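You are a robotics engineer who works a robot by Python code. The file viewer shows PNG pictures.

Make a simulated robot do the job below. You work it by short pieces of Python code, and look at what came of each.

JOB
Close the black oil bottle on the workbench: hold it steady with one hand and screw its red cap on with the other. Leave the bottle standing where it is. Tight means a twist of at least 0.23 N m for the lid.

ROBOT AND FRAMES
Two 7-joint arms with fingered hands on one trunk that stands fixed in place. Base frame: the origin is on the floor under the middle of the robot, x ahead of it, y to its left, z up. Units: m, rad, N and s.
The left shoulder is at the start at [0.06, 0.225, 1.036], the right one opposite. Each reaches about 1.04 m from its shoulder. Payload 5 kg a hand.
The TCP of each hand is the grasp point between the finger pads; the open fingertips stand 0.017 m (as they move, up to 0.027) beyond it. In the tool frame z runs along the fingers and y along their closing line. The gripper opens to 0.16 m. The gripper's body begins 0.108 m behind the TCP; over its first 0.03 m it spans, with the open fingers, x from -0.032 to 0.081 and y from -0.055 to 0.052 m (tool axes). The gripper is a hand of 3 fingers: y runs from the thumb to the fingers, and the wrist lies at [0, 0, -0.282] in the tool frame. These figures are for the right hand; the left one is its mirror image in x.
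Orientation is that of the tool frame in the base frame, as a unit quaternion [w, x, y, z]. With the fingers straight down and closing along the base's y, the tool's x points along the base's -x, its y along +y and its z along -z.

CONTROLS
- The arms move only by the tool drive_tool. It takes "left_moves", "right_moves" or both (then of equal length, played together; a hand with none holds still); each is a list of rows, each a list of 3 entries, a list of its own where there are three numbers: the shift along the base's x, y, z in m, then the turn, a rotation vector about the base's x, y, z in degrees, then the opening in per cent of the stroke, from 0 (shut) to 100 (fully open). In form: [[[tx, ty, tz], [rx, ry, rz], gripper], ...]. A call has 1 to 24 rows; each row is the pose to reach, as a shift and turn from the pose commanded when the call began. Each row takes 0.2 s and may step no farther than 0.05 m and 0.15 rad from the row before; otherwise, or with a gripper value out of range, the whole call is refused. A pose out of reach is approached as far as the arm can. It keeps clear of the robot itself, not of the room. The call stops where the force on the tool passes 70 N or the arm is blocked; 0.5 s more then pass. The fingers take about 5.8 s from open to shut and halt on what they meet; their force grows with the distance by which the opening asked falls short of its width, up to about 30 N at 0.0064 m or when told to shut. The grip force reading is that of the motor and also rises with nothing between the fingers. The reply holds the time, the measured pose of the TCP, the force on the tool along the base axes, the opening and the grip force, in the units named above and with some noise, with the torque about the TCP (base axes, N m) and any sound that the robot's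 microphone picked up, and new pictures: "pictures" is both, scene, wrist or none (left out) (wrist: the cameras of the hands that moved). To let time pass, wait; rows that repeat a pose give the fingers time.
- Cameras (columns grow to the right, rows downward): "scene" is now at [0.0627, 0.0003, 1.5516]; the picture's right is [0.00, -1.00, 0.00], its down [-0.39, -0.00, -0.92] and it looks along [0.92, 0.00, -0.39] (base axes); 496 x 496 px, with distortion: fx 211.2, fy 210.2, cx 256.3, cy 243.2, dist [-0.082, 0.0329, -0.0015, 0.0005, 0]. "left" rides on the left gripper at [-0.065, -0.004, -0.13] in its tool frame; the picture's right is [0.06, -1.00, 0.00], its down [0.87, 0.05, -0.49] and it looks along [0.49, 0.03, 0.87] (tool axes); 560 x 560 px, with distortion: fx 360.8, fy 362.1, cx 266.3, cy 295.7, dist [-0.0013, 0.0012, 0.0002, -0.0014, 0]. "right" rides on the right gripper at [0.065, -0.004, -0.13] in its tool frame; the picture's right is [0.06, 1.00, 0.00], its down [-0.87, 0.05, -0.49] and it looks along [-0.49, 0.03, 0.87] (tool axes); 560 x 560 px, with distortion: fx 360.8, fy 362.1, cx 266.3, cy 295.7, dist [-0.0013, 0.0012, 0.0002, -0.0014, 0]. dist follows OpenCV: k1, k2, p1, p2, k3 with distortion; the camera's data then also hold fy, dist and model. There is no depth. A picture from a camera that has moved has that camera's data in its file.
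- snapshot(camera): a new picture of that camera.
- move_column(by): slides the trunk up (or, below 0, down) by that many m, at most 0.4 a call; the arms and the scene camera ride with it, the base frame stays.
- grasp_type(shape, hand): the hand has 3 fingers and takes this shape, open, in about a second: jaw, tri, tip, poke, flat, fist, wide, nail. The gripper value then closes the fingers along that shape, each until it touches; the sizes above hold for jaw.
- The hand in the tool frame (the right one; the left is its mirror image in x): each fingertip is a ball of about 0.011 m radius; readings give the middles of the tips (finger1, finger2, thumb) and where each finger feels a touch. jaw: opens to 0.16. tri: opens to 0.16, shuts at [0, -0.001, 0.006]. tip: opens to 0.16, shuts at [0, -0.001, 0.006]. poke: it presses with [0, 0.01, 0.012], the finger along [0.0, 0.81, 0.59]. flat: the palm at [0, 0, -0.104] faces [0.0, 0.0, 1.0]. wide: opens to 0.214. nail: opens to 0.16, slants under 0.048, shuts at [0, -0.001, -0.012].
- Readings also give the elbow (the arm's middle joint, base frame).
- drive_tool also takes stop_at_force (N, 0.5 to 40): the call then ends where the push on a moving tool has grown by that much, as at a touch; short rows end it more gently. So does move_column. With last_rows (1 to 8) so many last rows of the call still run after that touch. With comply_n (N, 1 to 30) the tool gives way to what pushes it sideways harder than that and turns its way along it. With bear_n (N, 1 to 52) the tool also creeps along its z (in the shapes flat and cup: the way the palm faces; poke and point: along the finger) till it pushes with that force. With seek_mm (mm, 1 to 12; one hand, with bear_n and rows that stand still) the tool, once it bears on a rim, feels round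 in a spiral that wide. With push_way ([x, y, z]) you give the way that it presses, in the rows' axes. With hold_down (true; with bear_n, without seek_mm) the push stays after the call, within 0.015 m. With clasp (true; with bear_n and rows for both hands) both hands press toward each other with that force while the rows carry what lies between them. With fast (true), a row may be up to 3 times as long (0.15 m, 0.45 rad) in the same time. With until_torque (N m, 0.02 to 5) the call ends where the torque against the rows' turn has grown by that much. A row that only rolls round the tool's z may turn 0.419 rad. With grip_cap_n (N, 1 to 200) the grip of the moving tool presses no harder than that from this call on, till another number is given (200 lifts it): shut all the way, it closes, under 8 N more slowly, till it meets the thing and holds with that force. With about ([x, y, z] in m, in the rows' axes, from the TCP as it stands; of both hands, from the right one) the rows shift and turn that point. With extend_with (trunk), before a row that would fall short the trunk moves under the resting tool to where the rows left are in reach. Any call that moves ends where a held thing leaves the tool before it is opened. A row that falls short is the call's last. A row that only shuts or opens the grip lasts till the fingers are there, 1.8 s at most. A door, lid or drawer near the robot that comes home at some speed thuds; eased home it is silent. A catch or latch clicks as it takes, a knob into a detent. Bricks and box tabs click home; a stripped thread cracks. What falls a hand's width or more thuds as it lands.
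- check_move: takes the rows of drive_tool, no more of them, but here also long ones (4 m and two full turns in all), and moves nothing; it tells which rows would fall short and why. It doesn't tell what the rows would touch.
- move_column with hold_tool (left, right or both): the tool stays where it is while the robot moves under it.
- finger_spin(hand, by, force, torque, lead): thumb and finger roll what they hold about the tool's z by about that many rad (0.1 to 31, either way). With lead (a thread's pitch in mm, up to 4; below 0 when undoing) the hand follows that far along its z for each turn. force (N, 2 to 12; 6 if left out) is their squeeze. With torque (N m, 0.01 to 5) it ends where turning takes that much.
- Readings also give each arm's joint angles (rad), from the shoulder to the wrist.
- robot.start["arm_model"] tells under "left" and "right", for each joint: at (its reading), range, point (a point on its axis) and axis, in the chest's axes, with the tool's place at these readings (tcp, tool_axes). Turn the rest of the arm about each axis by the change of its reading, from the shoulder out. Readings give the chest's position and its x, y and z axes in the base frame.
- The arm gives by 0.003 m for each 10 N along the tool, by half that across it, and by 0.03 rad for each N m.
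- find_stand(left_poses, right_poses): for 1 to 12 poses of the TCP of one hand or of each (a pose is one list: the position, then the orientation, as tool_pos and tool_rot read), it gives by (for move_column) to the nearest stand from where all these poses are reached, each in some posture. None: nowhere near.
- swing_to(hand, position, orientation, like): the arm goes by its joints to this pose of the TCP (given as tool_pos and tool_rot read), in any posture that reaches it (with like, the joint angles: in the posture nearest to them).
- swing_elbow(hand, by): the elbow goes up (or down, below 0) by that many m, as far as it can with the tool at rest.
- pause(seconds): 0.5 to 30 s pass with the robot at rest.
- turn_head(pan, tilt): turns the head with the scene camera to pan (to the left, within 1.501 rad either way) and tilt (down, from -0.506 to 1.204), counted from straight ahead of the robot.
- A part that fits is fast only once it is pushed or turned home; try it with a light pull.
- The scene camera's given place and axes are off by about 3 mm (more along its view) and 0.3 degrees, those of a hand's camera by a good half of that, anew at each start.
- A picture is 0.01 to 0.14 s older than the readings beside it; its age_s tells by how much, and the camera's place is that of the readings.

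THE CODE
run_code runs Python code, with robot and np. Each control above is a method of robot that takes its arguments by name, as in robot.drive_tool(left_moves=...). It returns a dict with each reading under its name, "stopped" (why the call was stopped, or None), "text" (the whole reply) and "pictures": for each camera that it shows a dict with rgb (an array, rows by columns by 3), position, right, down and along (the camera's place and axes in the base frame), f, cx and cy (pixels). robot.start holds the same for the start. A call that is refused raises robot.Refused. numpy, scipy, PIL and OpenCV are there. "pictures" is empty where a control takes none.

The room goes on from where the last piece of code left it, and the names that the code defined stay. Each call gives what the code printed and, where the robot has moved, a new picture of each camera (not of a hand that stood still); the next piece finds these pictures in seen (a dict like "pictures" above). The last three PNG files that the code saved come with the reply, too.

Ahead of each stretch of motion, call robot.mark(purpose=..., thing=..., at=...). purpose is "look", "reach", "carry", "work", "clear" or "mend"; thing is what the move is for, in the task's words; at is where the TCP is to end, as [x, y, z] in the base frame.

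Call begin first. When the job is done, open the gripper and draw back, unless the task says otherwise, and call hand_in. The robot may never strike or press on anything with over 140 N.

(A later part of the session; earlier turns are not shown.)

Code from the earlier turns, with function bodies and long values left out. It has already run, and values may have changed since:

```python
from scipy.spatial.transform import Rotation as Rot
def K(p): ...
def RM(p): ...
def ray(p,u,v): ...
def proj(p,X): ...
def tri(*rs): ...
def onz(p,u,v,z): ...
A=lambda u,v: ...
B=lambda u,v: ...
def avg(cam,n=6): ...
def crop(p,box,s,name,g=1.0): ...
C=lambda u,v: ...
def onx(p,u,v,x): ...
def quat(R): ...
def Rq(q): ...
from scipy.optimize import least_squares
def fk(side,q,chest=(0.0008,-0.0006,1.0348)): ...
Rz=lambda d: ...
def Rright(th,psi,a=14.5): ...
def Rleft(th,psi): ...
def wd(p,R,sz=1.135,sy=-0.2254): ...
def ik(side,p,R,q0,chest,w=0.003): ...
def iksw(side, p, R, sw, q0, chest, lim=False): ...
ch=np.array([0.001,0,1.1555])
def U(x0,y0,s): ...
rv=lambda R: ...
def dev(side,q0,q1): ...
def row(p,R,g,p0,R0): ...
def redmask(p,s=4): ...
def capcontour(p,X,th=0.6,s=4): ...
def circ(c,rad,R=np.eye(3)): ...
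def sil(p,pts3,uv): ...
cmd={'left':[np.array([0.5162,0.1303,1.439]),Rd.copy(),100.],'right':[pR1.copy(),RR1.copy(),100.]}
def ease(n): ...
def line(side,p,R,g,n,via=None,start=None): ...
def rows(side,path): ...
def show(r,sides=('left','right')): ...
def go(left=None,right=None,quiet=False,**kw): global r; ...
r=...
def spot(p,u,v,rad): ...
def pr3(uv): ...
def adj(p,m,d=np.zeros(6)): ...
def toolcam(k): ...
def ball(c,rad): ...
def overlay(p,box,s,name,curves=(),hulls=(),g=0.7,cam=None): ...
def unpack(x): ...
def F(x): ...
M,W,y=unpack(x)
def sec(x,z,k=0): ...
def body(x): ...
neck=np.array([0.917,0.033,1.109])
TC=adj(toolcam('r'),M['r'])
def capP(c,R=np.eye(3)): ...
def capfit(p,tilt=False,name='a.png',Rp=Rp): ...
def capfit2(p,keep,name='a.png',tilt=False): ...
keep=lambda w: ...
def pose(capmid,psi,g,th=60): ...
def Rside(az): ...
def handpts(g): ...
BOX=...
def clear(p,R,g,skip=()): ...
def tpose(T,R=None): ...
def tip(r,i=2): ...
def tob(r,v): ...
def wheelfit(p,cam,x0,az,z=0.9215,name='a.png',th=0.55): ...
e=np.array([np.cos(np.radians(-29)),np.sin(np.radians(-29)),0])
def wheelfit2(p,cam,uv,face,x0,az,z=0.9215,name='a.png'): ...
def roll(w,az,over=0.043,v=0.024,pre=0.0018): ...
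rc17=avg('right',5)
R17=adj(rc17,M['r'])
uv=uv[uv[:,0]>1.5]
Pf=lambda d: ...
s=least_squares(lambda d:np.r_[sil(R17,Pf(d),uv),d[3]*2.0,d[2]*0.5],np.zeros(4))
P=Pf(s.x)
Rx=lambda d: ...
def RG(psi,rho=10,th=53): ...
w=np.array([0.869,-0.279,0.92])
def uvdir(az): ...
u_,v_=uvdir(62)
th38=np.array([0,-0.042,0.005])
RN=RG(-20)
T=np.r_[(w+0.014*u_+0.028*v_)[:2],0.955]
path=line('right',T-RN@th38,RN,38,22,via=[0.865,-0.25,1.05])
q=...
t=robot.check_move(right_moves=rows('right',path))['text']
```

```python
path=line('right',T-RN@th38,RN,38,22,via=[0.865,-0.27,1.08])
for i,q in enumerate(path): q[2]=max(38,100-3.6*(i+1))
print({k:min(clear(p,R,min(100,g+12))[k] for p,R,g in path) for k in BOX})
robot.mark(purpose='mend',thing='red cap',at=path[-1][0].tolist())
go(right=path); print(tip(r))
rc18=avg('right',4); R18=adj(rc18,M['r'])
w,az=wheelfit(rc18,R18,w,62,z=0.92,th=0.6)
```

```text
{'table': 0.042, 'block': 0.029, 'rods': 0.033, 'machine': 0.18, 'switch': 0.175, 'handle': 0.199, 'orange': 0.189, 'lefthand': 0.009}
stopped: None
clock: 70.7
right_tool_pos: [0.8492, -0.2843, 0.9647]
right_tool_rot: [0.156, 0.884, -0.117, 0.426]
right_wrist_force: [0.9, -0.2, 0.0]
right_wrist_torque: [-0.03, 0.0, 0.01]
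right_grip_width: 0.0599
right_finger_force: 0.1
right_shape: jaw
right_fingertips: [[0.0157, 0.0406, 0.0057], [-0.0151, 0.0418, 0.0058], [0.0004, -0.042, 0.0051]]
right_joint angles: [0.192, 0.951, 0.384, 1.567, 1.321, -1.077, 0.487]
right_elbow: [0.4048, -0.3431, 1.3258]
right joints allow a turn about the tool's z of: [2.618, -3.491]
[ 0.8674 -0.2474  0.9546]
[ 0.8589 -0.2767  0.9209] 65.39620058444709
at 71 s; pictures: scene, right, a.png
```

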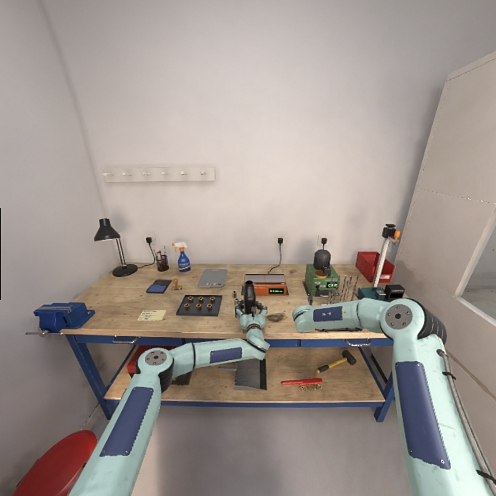

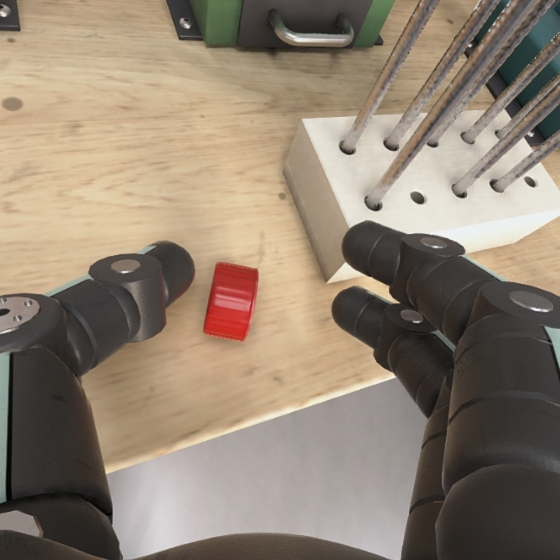

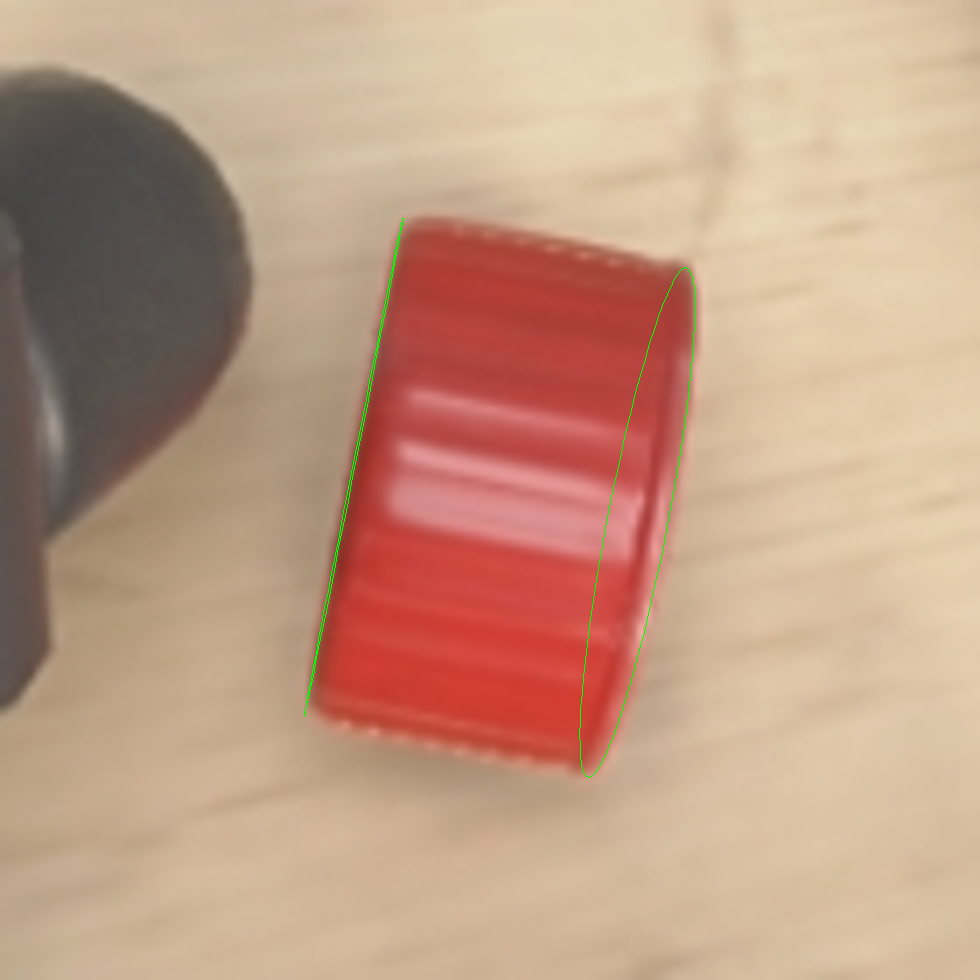

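```python
def nudge_pts(w,az,dphi,z=0.9175,u0=0.0135):
    u_,v_=uvdir(az); c0=np.r_[w[:2],z]; cor=c0-0.004*u_+0.006*v_; b0=c0+u0*u_+0.0205*v_
    return c0+u0*u_+0.026*v_,[cor+Rz(f)@(b0-cor) for f in np.linspace(0,dphi,int(dphi/10)+1)]
st,arc=nudge_pts(w,az,50)
path=line('right',st-RN@th38,RN,38,5)+[[p-RN@th38,RN,38] for p in arc]
print({k:min(clear(*q)[k] for q in path) for k in BOX})
robot.mark(purpose='mend',thing='red cap',at=path[-1][0].tolist())
go(right=path,stop_at_force=5); print(tip(r))
rc19=avg('right',4); R19=adj(rc19,M['r'])
w2,az2=wheelfit(rc19,R19,w,az+45,z=0.9209,th=0.6)
```

```text
{'table': 0.006, 'block': 0.02, 'rods': 0.038, 'machine': 0.208, 'switch': 0.182, 'handle': 0.198, 'orange': 0.214, 'lefthand': 0.07}
stopped: None
clock: 74.0
right_tool_pos: [0.8225, -0.3022, 0.9261]
right_tool_rot: [0.155, 0.884, -0.116, 0.426]
right_wrist_force: [0.5, -0.3, -0.4]
right_wrist_torque: [0.01, 0.01, -0.02]
right_grip_width: 0.0599
right_finger_force: 0.1
right_shape: jaw
right_fingertips: [[0.0157, 0.0406, 0.0057], [-0.0151, 0.0418, 0.0058], [0.0004, -0.042, 0.0051]]
right_joint angles: [0.248, 0.955, 0.367, 1.676, 1.203, -1.094, 0.621]
right_elbow: [0.4054, -0.3627, 1.3166]
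right joints allow a turn about the tool's z of: [3.316, -6.283]
[ 0.8406 -0.2653  0.9161]
[ 0.8529 -0.2872  0.9201] 104.37459907116042
at 74 s; pictures: scene, right, a.png
```

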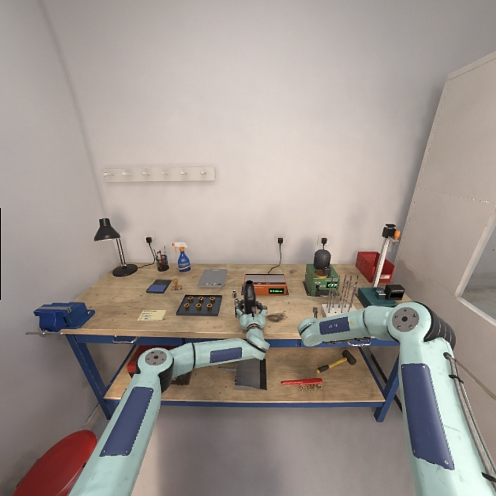

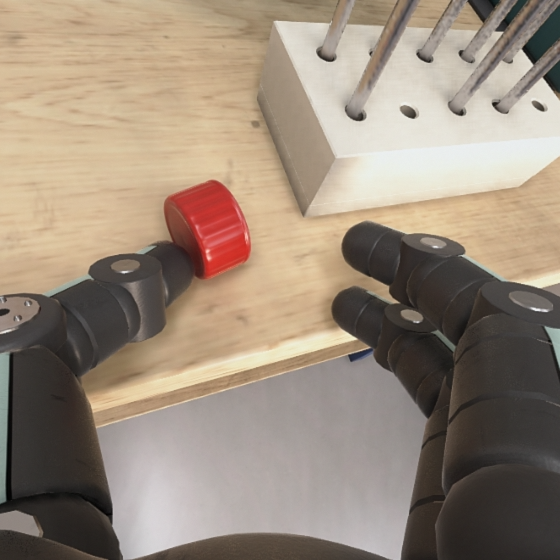

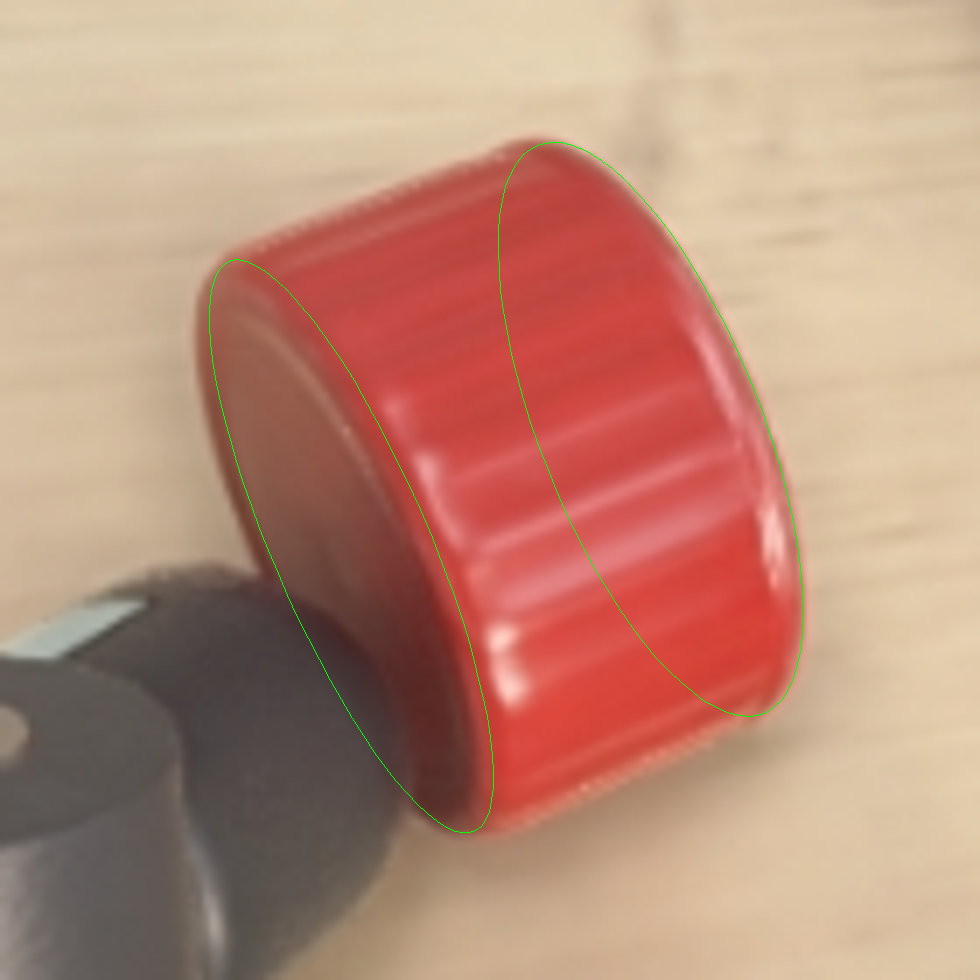

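```python
def nudge_pts(w,az,dphi,z=0.9185,u0=0.0155,v0=0.024,du=0.004):
    u_,v_=uvdir(az); c0=np.r_[w[:2],z]; cor=c0-0.006*u_+0.004*v_; b0=c0+u0*u_+v0*v_
    return b0+0.002*v_,[cor+Rz(f)@(b0-cor+du*f/dphi*u_) for f in np.linspace(0,dphi,int(dphi/10)+1)]
w,az=w2,106
st,arc=nudge_pts(w,az,60)
path=[[cmd['right'][0]+0.003*uvdir(az)[1],RN,38],[st-RN@th38,RN,38]]+[[p-RN@th38,RN,38] for p in arc]
print({k:min(clear(*q)[k] for q in path) for k in BOX})
robot.mark(purpose='mend',thing='red cap',at=path[-1][0].tolist())
go(right=path,stop_at_force=5); print(tip(r))
rc19=avg('right',4); R19=adj(rc19,M['r'])
w2,az2=wheelfit(rc19,R19,w,az+50,z=0.9209,th=0.66)
```

```text
{'table': 0.006, 'block': 0.03, 'rods': 0.053, 'machine': 0.228, 'switch': 0.207, 'handle': 0.217, 'orange': 0.243, 'lefthand': 0.087}
stopped: None
clock: 76.7
right_tool_pos: [0.8108, -0.3377, 0.9255]
right_tool_rot: [0.155, 0.884, -0.116, 0.426]
right_wrist_force: [1.0, 0.0, -0.1]
right_wrist_torque: [0.01, -0.02, 0.02]
right_grip_width: 0.0599
right_finger_force: 0.1
right_shape: jaw
right_fingertips: [[0.0157, 0.0406, 0.0057], [-0.0151, 0.0418, 0.0058], [0.0004, -0.042, 0.0051]]
right_joint angles: [0.312, 0.916, 0.368, 1.717, 1.145, -1.054, 0.623]
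right_elbow: [0.3892, -0.3854, 1.3266]
right joints allow a turn about the tool's z of: [3.316, -6.283]
[ 0.8289 -0.3008  0.9155]
[ 0.8576 -0.2954  0.9184] 159.2512430109221
at 77 s; pictures: scene, right, a.png
```

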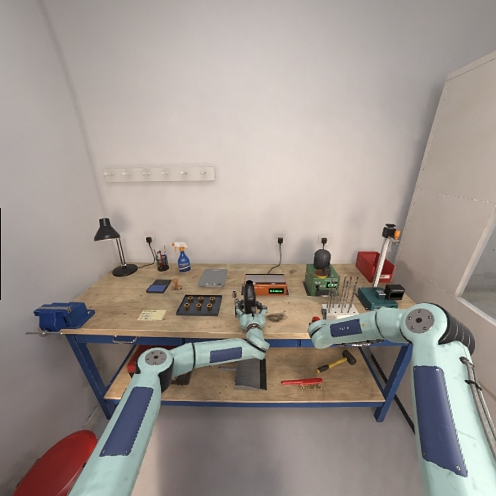

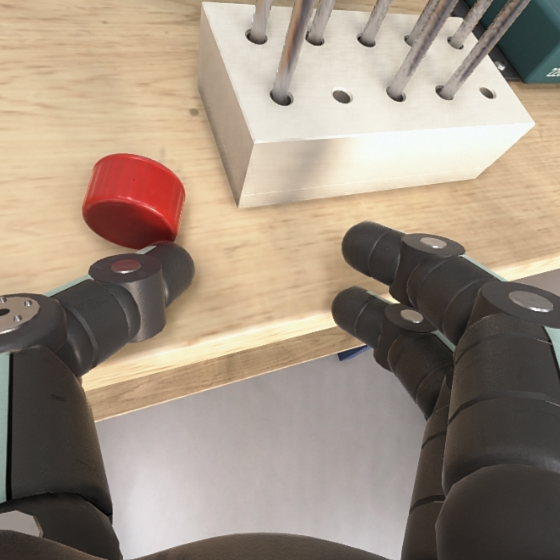

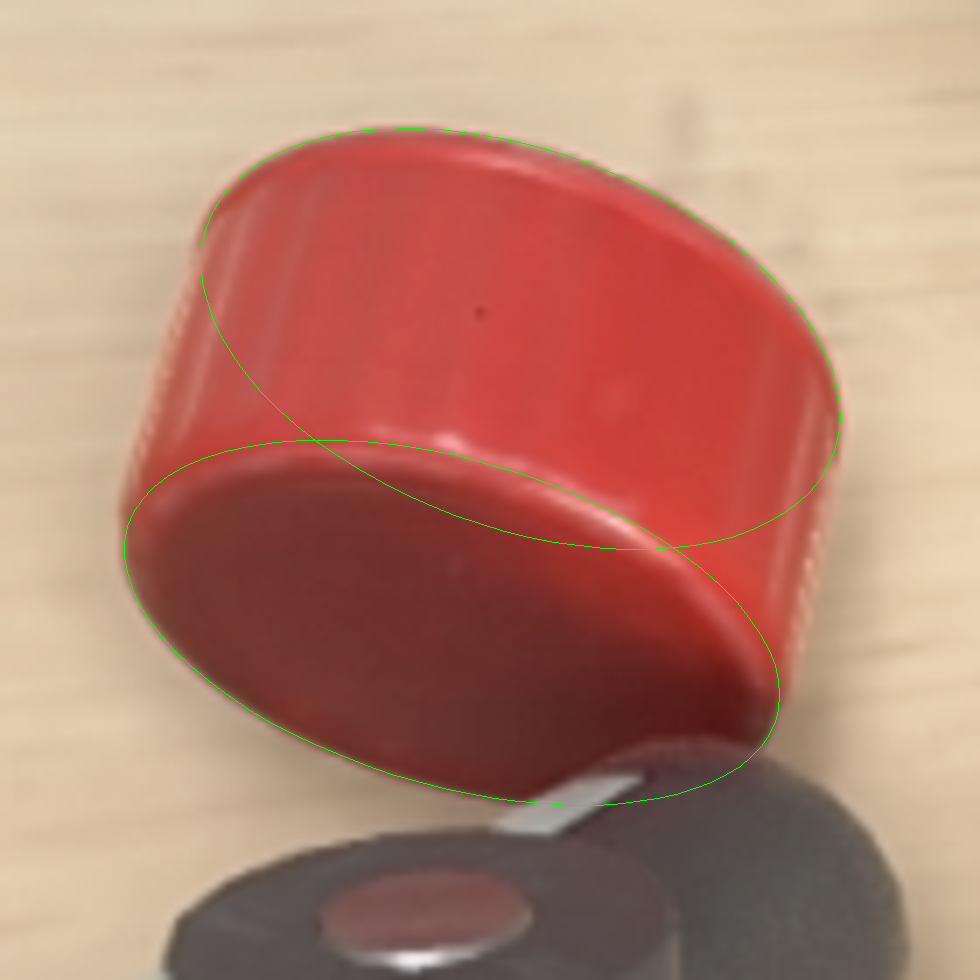

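```python
w=np.array([0.8562,-0.2952,0.92]); az=159; PG=az-180
gc=np.array([0,0.001,0.0055]); RGG=RG(PG,10,53)
u_,v_=uvdir(az)
pre=w+0.026*v_+[0,0,0.008]-RGG@gc
path=line('right',pre,RGG,32,6,via=cmd['right'][0]+0.008*v_-0.02*u_+[0,0,0.005])
robot.mark(purpose='mend',thing='red cap',at=(w-RGG@gc).tolist())
go(right=path)
rc20=avg('right',4); R20=adj(rc20,M['r'])
w2,az2=wheelfit(rc20,R20,w,az,z=0.92,th=0.66)
```

```text
stopped: None
clock: 78.4
right_tool_pos: [0.8268, -0.2827, 0.9283]
right_tool_rot: [0.158, 0.883, -0.121, 0.424]
right_wrist_force: [0.7, -0.3, 0.6]
right_wrist_torque: [0.0, -0.03, 0.0]
right_grip_width: 0.0509
right_finger_force: 0.0
right_shape: jaw
right_fingertips: [[0.015, 0.0374, 0.0059], [-0.0146, 0.037, 0.0059], [0.0003, -0.0381, 0.0039]]
right_joint angles: [0.202, 0.974, 0.361, 1.649, 1.251, -1.122, 0.625]
right_elbow: [0.4072, -0.3452, 1.3155]
right joints allow a turn about the tool's z of: [3.142, -6.283]
[ 0.8582 -0.2948  0.92  ] 159.193890370761
at 78 s; pictures: scene, right, a.png
```

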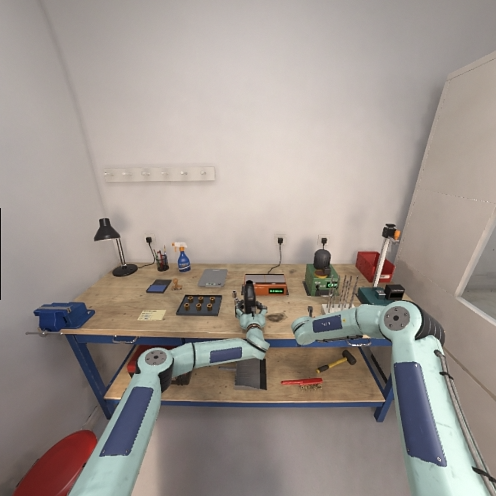

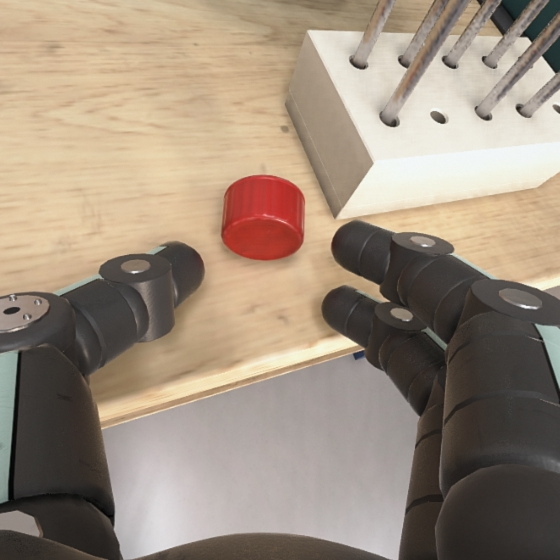

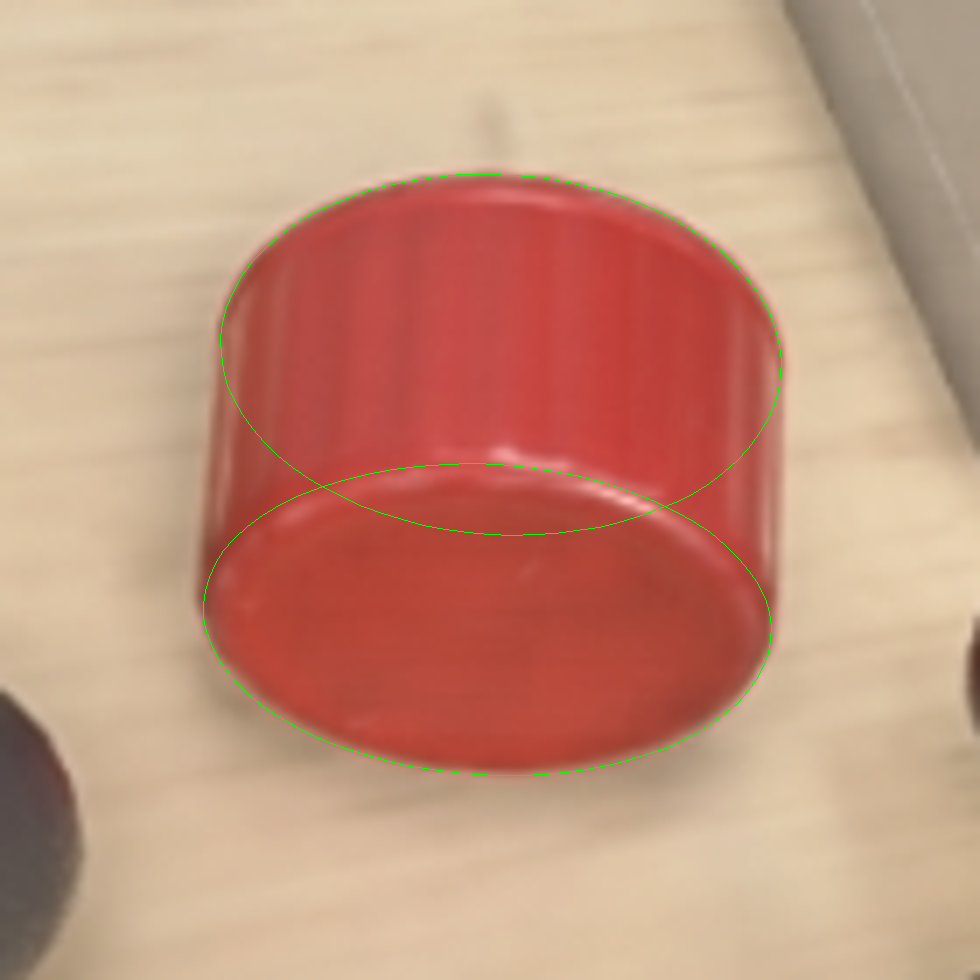

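```python
w=np.array([0.8577,-0.295,0.9218])
go(right=line('right',w-RGG@gc,RGG,30,6),stop_at_force=3); print([tip(r,i) for i in range(3)])
rc21=avg('right',4)
RGr=RG(0,10,53).T@Rside(180)   # cap frame in tool axes (z: open->closed)
def handfit(p,th=0.62,tw=0.05,name='a.png',Rc=None,c0=None,keep=None):
    Rc=RGr if Rc is None else Rc; c0=gc if c0 is None else c0
    q=dict(TC); q['rgb']=p['rgb']; uv=capcontour(q,c0,th)
    if keep is not None: uv=uv[keep((uv-[170,190]+.5)*6)]
    def CRm(d): return c0+Rc@d[:3]*0.001,Rc@Rot.from_rotvec([d[3],d[4],0],degrees=True).as_matrix()
    s=least_squares(lambda d:np.r_[sil(TC,capP(*CRm(d)),uv),d[3:]*tw],np.zeros(5),loss='soft_l1')
    s=least_squares(lambda d:np.r_[sil(TC,capP(*CRm(d)),uv),d[3:]*tw],s.x,loss='cauchy',f_scale=0.5)
    P=capP(*CRm(s.x)); overlay(p,(170,190,370,370),6,name,curves=[P[:72],P[72:]],cam=TC)
    c_,R_=CRm(s.x); print('cap',s.x.round(2),'tips in cap frame',((np.array(r['right_fingertips'])-c_)@R_*1000).round(1).tolist()); return c_,R_
handfit(rc21,tw=3);
```

```text
stopped: None
clock: 80.1
right_tool_pos: [0.8515, -0.2905, 0.9237]
right_tool_rot: [0.157, 0.883, -0.121, 0.425]
right_wrist_force: [0.2, 0.2, -0.7]
right_wrist_torque: [-0.01, 0.03, -0.01]
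right_grip_width: 0.0475
right_finger_force: 0.1
right_shape: jaw
right_fingertips: [[0.015, 0.0345, 0.006], [-0.0152, 0.0345, 0.0067], [-0.0005, -0.0355, 0.0056]]
right_joint angles: [0.216, 1.019, 0.374, 1.545, 1.251, -1.082, 0.545]
right_elbow: [0.415, -0.3467, 1.302]
right joints allow a turn about the tool's z of: [2.618, -3.665]
[array([ 0.8529, -0.3258,  0.938 ]), array([ 0.835 , -0.3236,  0.9138]), array([ 0.8675, -0.2599,  0.9138])]
cap [-1.98  0.65 -2.6  -0.03 -0.01] tips in cap frame [[19.3, -31.6, -6.8], [-4.9, -35.9, 10.8], [-4.8, 35.2, 2.8]]
at 80 s; pictures: scene, right, a.png
```

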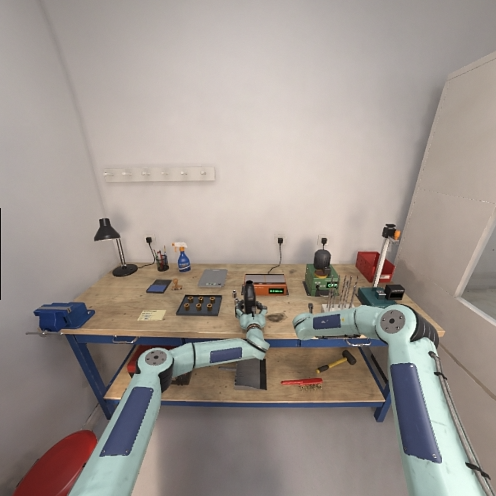

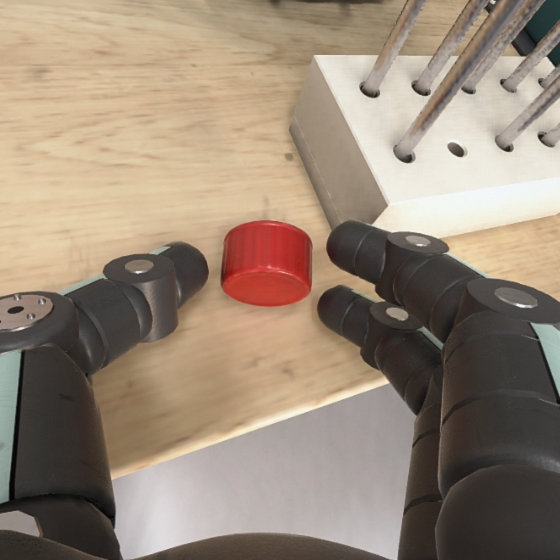

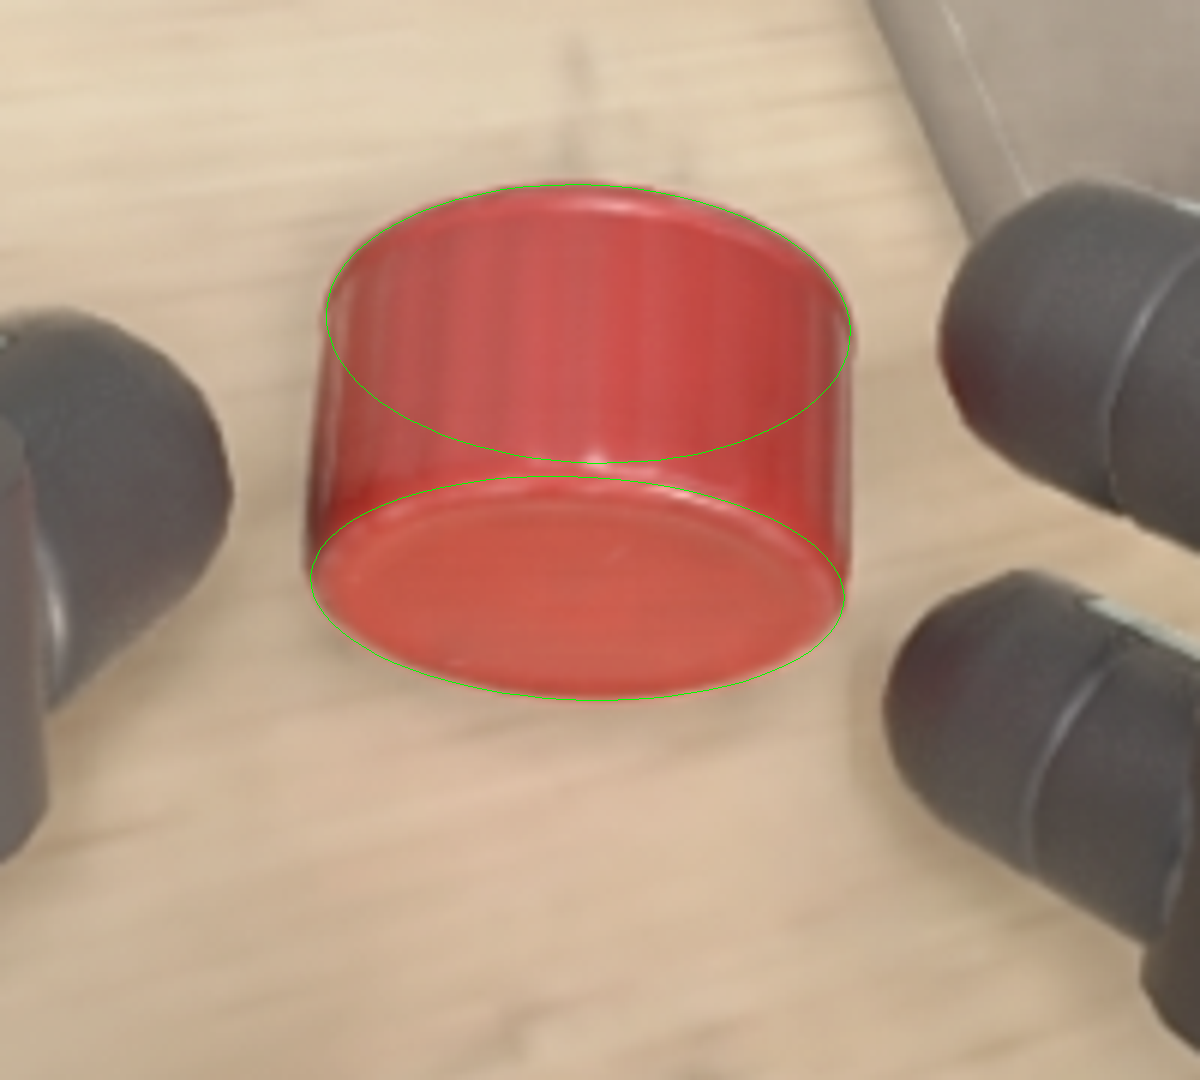

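```python
pG=cmd['right'][0]-0.0028*v_
go(right=[[pG,RGG,28],[pG,RGG,26],[pG,RGG,15],[pG,RGG,15]],grip_cap_n=6)
rc22=avg('right',4)
keep2=lambda w:(w[:,1]<290)|(w[:,1]>600)|((w[:,0]>600)&(w[:,1]>470))
cH,RH=handfit(rc22,tw=0.1,keep=keep2)
print([None if t is None else ((np.array(t)-cH)@RH*1000).round(1) for t in r['right_touch']])
```

```text
stopped: None
clock: 81.6
right_tool_pos: [0.8547, -0.2921, 0.9244]
right_tool_rot: [0.157, 0.883, -0.121, 0.425]
right_wrist_force: [0.1, 0.6, 0.4]
right_mean force: [0.03, -0.01, 0.06]
right_wrist_torque: [0.02, -0.04, -0.04]
right_grip_width: 0.0355
right_finger_force: 5.7
right_shape: jaw
right_fingertips: [[0.0154, 0.0281, 0.0055], [-0.0151, 0.0284, 0.0065], [-0.0002, -0.0279, 0.0043]]
right_touch: [[0.0132, 0.0194, 0.0081], [-0.0113, 0.0199, 0.0035], [-0.0015, -0.0184, 0.0047]]
right_joint angles: [0.216, 1.025, 0.372, 1.532, 1.253, -1.075, 0.534]
right_elbow: [0.417, -0.3479, 1.3024]
right joints allow a turn about the tool's z of: [2.618, -3.665]
cap [-0.71 -0.75 -0.15 -0.92  1.39] tips in cap frame [[17.7, -23.7, -9.1], [-7.2, -28.6, 7.8], [-3.8, 29.3, 1.6]]
[array([ 13. , -15.7,  -9.8]), array([ -3.9, -19.4,   8.1]), array([-3.4, 19.7,  1.9])]
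at 82 s; pictures: scene, right, a.png
```

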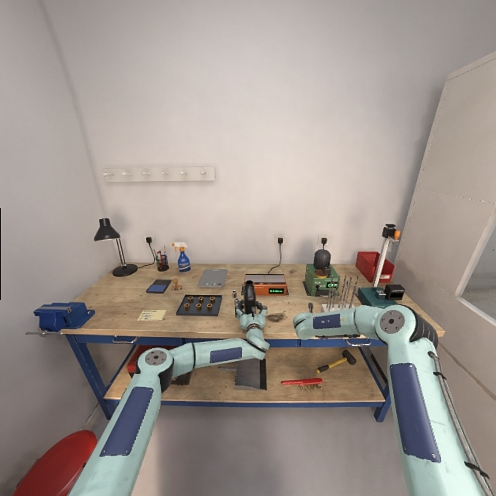

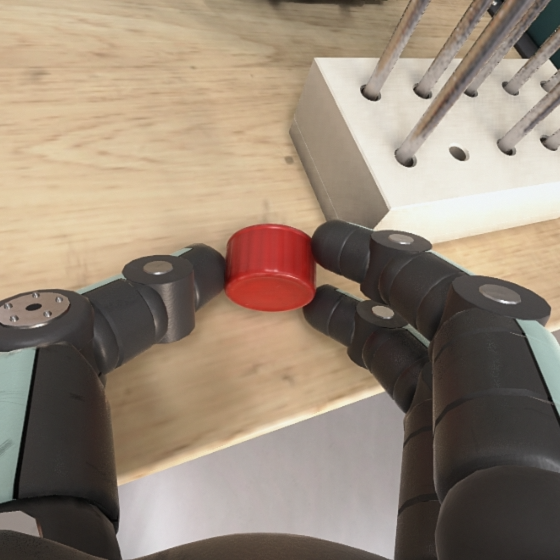

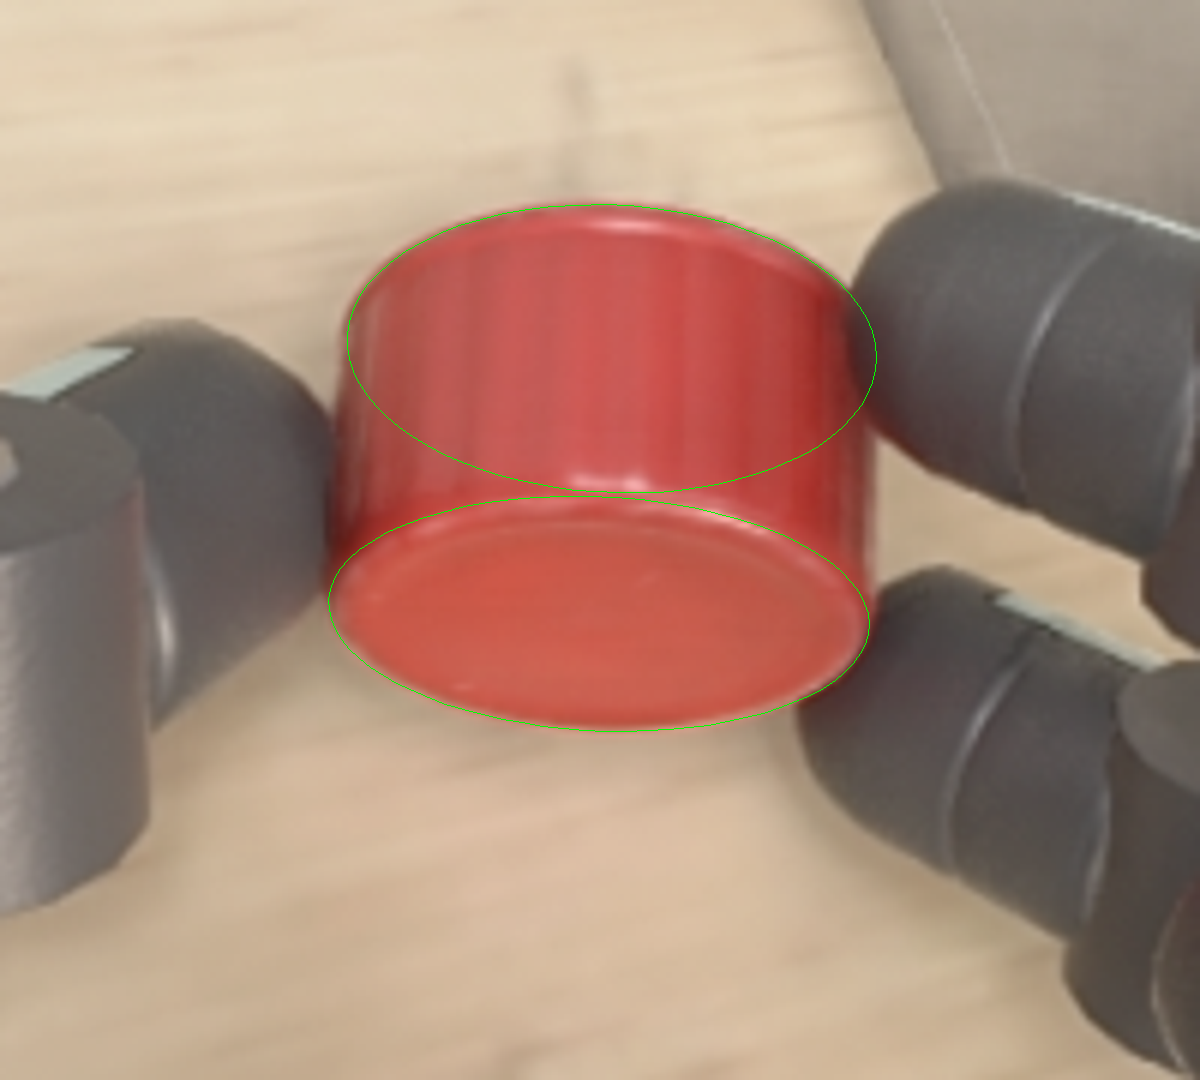

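```python
pG2=pG+[0.012,0.035,0.012]
robot.mark(purpose='carry',thing='red cap',at=[0.915,0.033,1.112])
go(right=line('right',pG2,RGG,15,8,via=pG+[0,0.005,0.01]))
rc23=avg('right',4)
cH,RH=handfit(rc23,tw=0.1,keep=keep2)
```

```text
stopped: None
clock: 83.6
right_tool_pos: [0.8654, -0.2565, 0.9343]
right_tool_rot: [0.158, 0.883, -0.121, 0.424]
right_wrist_force: [-0.8, -0.2, 0.7]
right_wrist_torque: [-0.01, 0.0, 0.01]
right_grip_width: 0.0348
right_finger_force: 6.0
right_shape: jaw
right_fingertips: [[0.0151, 0.0264, 0.0058], [-0.0151, 0.0284, 0.0065], [0.0001, -0.0267, 0.0046]]
right_touch: [[0.0127, 0.0189, 0.0079], [-0.0114, 0.0198, 0.0027], [-0.0006, -0.0178, 0.0037]]
right_joint angles: [0.148, 1.051, 0.375, 1.471, 1.332, -1.107, 0.499]
right_elbow: [0.4255, -0.3215, 1.2988]
right joints allow a turn about the tool's z of: [2.618, -3.491]
cap [-0.75 -0.76 -0.09 -1.32  2.  ] tips in cap frame [[17.2, -22.0, -9.2], [-7.2, -28.6, 7.5], [-3.5, 28.1, 1.3]]
at 84 s; pictures: scene, right, a.png
```

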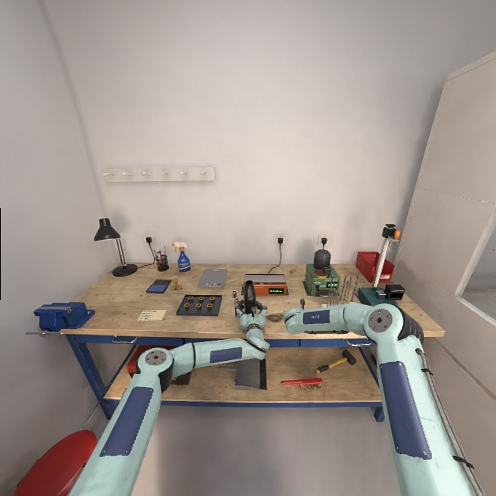

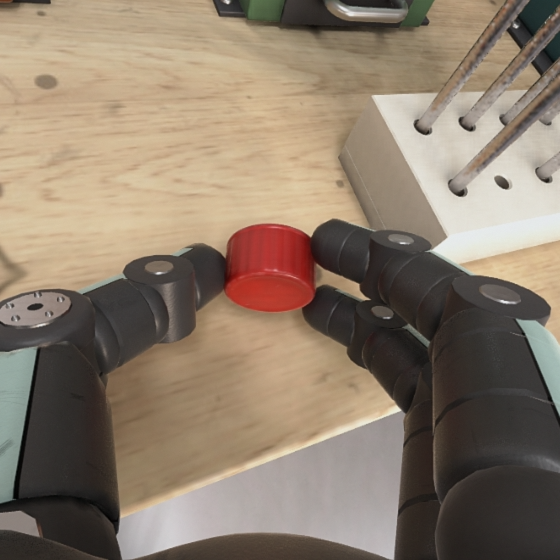

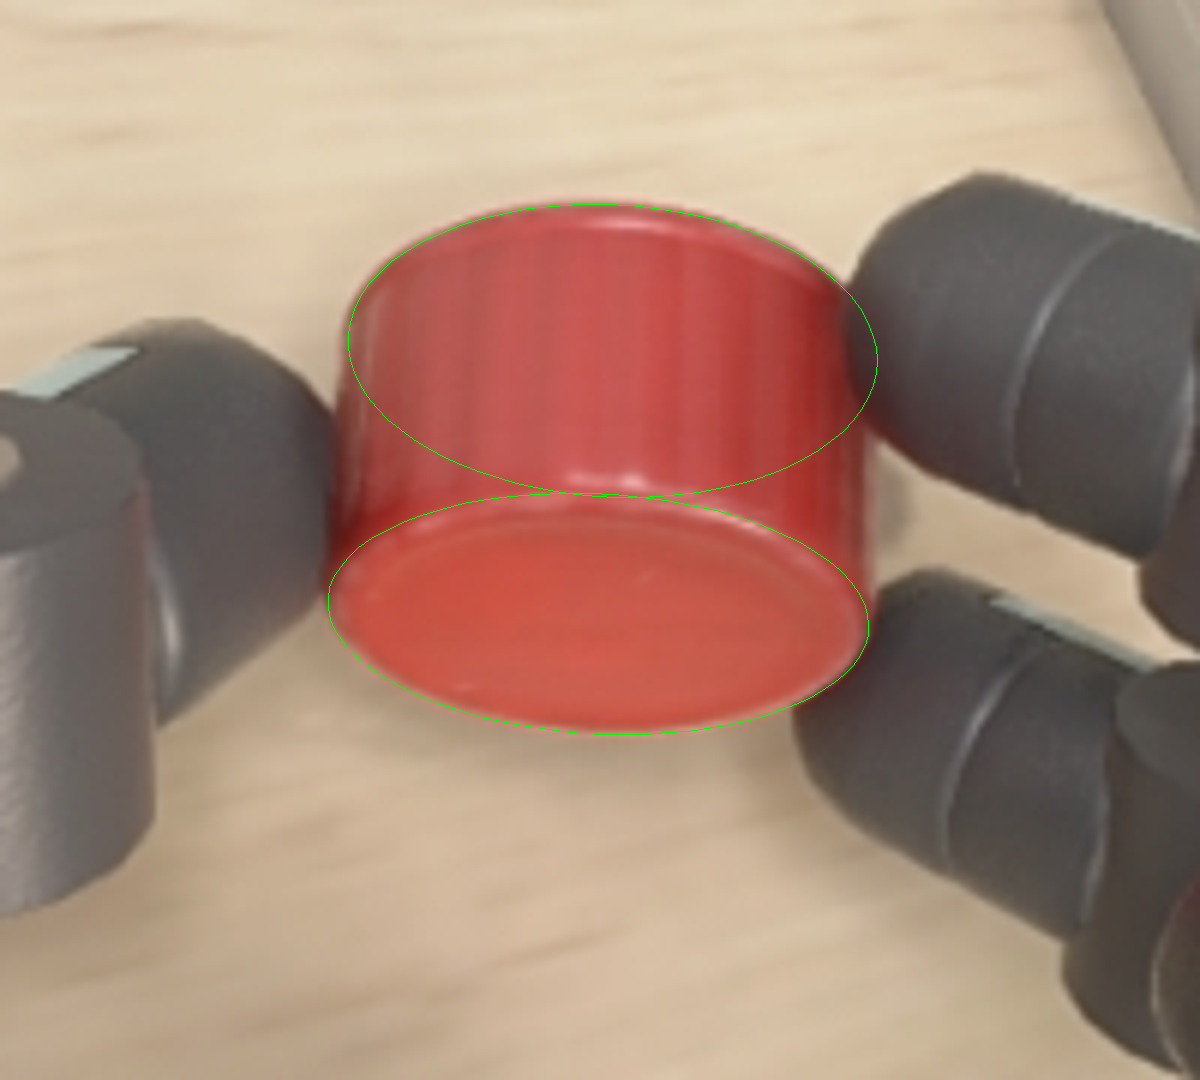

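```python
def rows(side,path):
    out=[];prev=np.zeros(3)
    for p,R,g in path:
        v=rv(R@cmd[side][1].T); n=np.linalg.norm(v)
        if n>1e-6:
            v2=v*(1-360/n)
            if np.linalg.norm(v2-prev)<np.linalg.norm(v-prev): v=v2
        prev=v; out.append([[float(x) for x in np.array(p)-cmd[side][0]],[float(x) for x in v],float(g)])
    return out
cH=gc+RGr@np.array([-0.7,-0.75,-0.1])*0.001
def cpose(c,psi,g=15,th=37,cc=None): R=Rleft(th,psi); return [np.array(c)-R@(cH if cc is None else cc),R,g]
c0=cmd['right'][0]+RGG@cH
z0=RGG[:,2]; th0=np.degrees(np.arccos(-z0[2])); ps0=np.degrees(np.arctan2(z0[1],z0[0])); a0=-rv(Rright(th0,ps0,0).T@RGG)[2]; print(th0,ps0,a0)
c1=np.array([0.885,-0.22,1.0]); pathA=[]
t=np.arange(1,25)/24; ss=0.7*t+0.3*(3*t**2-2*t**3)
for s in ss:
    R=Rright(th0+s*(37-th0),ps0+s*(-5-ps0),a0+s*(180-a0)); pathA.append([c0+s*(c1-c0)-R@cH,R,15])
print(max(np.linalg.norm(rv(b_[1]@a_[1].T)) for a_,b_ in zip(pathA,pathA[1:])),{k:min(clear(p,R,22)[k] for p,R,g in pathA) for k in BOX})
seq=pathA[3::4]+[cpose([0.885,-0.15,1.11],5),cpose(neck+[-0.03,-0.02,0.025],27),cpose(neck+[0,0,0.017],28),cpose(neck+[0,0,-0.005],28),cpose(neck+[0,0,-0.005],0)]+[cpose(neck+[0,0,-0.007],s,th=47) for s in (17,35,52,35,17,0,-18)]
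print([round(wd(p,R,1.1555),3) for p,R,g in seq])
print(robot.check_move(right_moves=rows('right',seq))['text'])
```

```text
53.65314125134629 -28.45498414415033 12.450328634352948
8.887443815457823 {'table': 0.018, 'block': 0.049, 'rods': 0.064, 'machine': 0.179, 'switch': 0.16, 'handle': 0.182, 'orange': 0.172, 'lefthand': 0.042}
[np.float64(0.615), np.float64(0.617), np.float64(0.622), np.float64(0.632), np.float64(0.644), np.float64(0.655), np.float64(0.679), np.float64(0.721), np.float64(0.752), np.float64(0.747), np.float64(0.751), np.float64(0.698), np.float64(0.712), np.float64(0.747), np.float64(0.712), np.float64(0.698), np.float64(0.709), np.float64(0.744)]
right hand would fall short: row 6, 7, 8, 9, 10, 11, 12, 13, 14, 15, 16, 17, 18 (row 6: joint 7 at its end (1 is at the shoulder); short by 0.009 m and 0.367 rad; another posture of the arm reaches the last pose; with extend_with the robot looks for a place from which the rows are in reach)
right fingertips at the last pose, as now bent (base frame): [[0.912, 0.061, 1.089], [0.932, 0.056, 1.111], [0.904, 0.007, 1.101]]
at 84 s; pictures: scene
```

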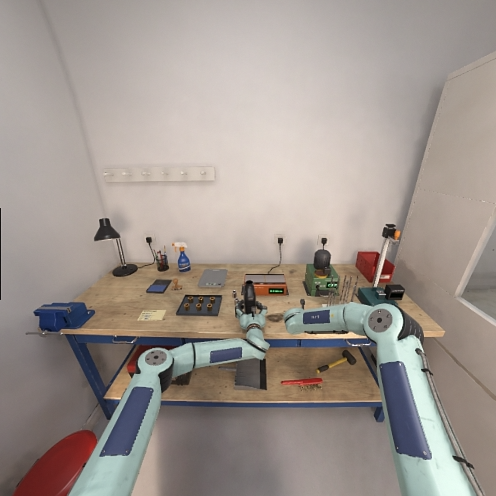

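```python
qR=np.array(r['right_joint angles'])
for sw in [0,30,60,90]:
    q=np.array([0.1,1.0,0.3,1.2,-1.0,0.6,-1.5]); print('sw',sw)
    for nm,(p,R,g) in [('c1',cpose([0.885,-0.2,1.05],0)),('place',cpose(neck,25))]+[(s,cpose(neck+[0,0,-0.007],s,th=47)) for s in (52,17,-18)]:
        q,e=iksw('right',p,R,sw,q,ch); print('  ',nm,q.round(2),round(e,3),dev('right',qR,q) if nm=='c1' else '')
```

```text
sw 0
   c1 [-0.35  0.88 -0.46  1.23 -0.18  0.53 -1.63] 0.0 (np.float64(0.089), array([ 0.87, -0.26,  0.94]), array([ 0.94, -0.14,  1.05]))
   place [-0.42  1.17 -0.37  0.58 -0.13  1.02 -2.08] 0.0 
   52 [-0.28  1.19 -0.38  0.57  0.4   1.1  -2.92] 0.0 
   17 [-0.52  1.03 -0.39  1.02 -0.11  0.48 -1.71] 0.0 
   -18 [-0.58  1.27 -0.33  0.61 -0.99  1.07 -0.8 ] 0.0 
sw 30
   c1 [ 0.02  0.84  0.22  1.23 -1.13  0.71 -1.13] 0.0 (np.float64(0.121), array([ 0.87, -0.26,  0.94]), array([ 0.95, -0.07,  1.07]))
   place [-0.27  1.16  0.2   0.58 -0.77  1.06 -1.89] 0.0 
   52 [-0.13  1.17  0.19  0.57 -0.19  1.03 -2.72] 0.0 
   17 [-0.24  1.01  0.22  1.02 -1.07  0.62 -1.21] 0.0 
   -18 [-0.43  1.26  0.22  0.61 -1.6   1.24 -0.74] 0.0 
sw 60
   c1 [ 0.33  0.99  0.85  1.23 -1.77  1.07 -1.08] 0.0 (np.float64(0.176), array([ 0.86, -0.26,  0.94]), array([0.94, 0.  , 1.08]))
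   place [-0.14  1.22  0.75  0.58 -1.39  1.19 -1.79] 0.0 
   52 [-0.    1.23  0.74  0.57 -0.83  1.07 -2.54] 0.0 
   17 [-0.    1.13  0.8   1.02 -1.73  0.92 -1.14] 0.0 
   -18 [-0.29  1.33  0.76  0.61 -2.17  1.44 -0.8 ] 0.0 
sw 90
   c1 [ 0.47  1.24  1.36  1.23 -2.3   1.46 -1.25] 0.0 (np.float64(0.255), array([ 0.83, -0.26,  0.94]), array([0.93, 0.08, 1.08]))
   place [-0.06  1.34  1.28  0.58 -1.98  1.38 -1.82] 0.0 
   52 [ 0.07  1.35  1.27  0.57 -1.44  1.21 -2.46] 0.0 
   17 [ 0.12  1.33  1.31  1.02 -2.26  1.24 -1.28] 0.0 
   -18 [-0.22  1.45  1.28  0.61 -2.73  1.64 -0.95] 0.0
at 84 s; pictures: none, as the robot has not moved
```

```python
pS,RS,_=cpose([0.885,-0.22,1.06],3)
q,e=iksw('right',pS,RS,12,np.array([-0.2,0.86,-0.2,1.23,-0.6,0.6,-1.4]),ch); print(q.round(2),dev('right',qR,q))
cl=[clear(*fk('right',qR+s*(q-qR),ch)[:2],22) for s in np.linspace(0,1,30)]; mins={k:min(c_[k] for c_ in cl) for k in BOX}; print(mins)
if min(mins.values())>0.012:
    robot.mark(purpose='carry',thing='red cap',at=cpose(neck,25)[0].tolist())
    r=robot.swing_to(hand='right',position=pS.tolist(),orientation=[float(x) for x in quat(RS)],like=q.tolist()); show(r,['right']); cmd['right']=[pS,RS,15]
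    rc24=avg('right',4); handfit(rc24,tw=0.1,keep=keep2)
```

```text
[-0.17  0.82 -0.2   1.22 -0.47  0.57 -1.57] (np.float64(0.105), array([ 0.87, -0.26,  0.94]), array([ 0.95, -0.13,  1.06]))
{'table': 0.015, 'block': 0.048, 'rods': 0.064, 'machine': 0.15, 'switch': 0.14, 'handle': 0.172, 'orange': 0.126, 'lefthand': 0.012}
at 84 s; pictures: none, as the robot has not moved
```

```python
robot.mark(purpose='carry',thing='red cap',at=cpose(neck,25)[0].tolist())
r=robot.swing_to(hand='right',position=pS.tolist(),orientation=[float(x) for x in quat(RS)],like=q.tolist()); print(r['stopped']); show(r,['right']); cmd['right']=[pS,RS,15]
rc24=avg('right',4); handfit(rc24,tw=0.1,keep=keep2);
```

```text
Traceback (most recent call last):
  File "code60", line 3, in <module>
    r=robot.swing_to(hand='right',position=pS.tolist(),orientation=[float(x) for x in quat(RS)],like=q.tolist()); print(r['stopped']); show(r,['right']); cmd['right']=[pS,RS,15]
Refused: it found no way there; nothing moved
at 84 s; pictures: scene
```

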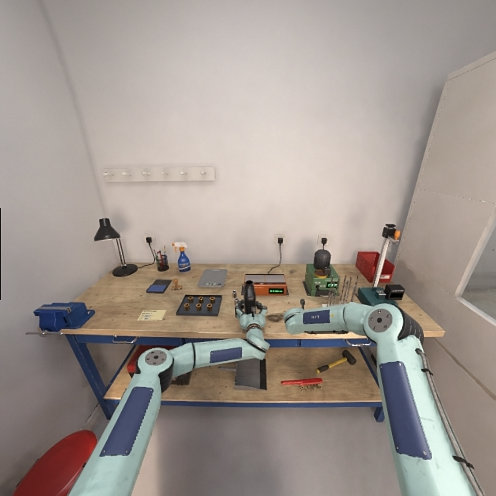

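```python
tail=[cpose(neck+[-0.03,-0.02,0.025],27),cpose(neck+[0,0,0.017],28),cpose(neck+[0,0,-0.005],28),cpose(neck+[0,0,-0.005],0)]+[cpose(neck+[0,0,-0.007],s,th=47) for s in (17,35,52,35,17,0,-18,17,52)]
def mk(c1,th1,ps1,a1,n=24):
    t=np.arange(1,n+1)/n; out=[]
    for s in 0.75*t+0.25*(3*t**2-2*t**3):
        R=Rright(th0+s*(th1-th0),ps0+s*(ps1-ps0),a0+s*(a1-a0)); out.append([c0+s*(np.array(c1)-c0)-R@cH,R,15])
    return out
for c1,th1,ps1,a1 in [([0.885,-0.2,1.05],55,10,130),([0.885,-0.2,1.05],50,20,130),([0.885,-0.2,1.05],45,27,130),([0.885,-0.2,1.05],55,27,130),([0.885,-0.2,1.08],40,27,135)]:
    pa=mk(c1,th1,ps1,a1)
    print(th1,ps1,a1,round(max(np.linalg.norm(rv(b_[1]@a_[1].T)) for a_,b_ in zip(pa,pa[1:])),1),robot.check_move(right_moves=rows('right',pa[2::3]+tail))['text'].split('\n')[0][:200])
```

```text
55 10 130 6.7 every row is in reach
50 20 130 7.1 every row is in reach
45 27 130 7.5 every row is in reach
55 27 130 7.3 every row is in reach
40 27 135 7.8 every row is in reach
at 84 s; pictures: scene
```

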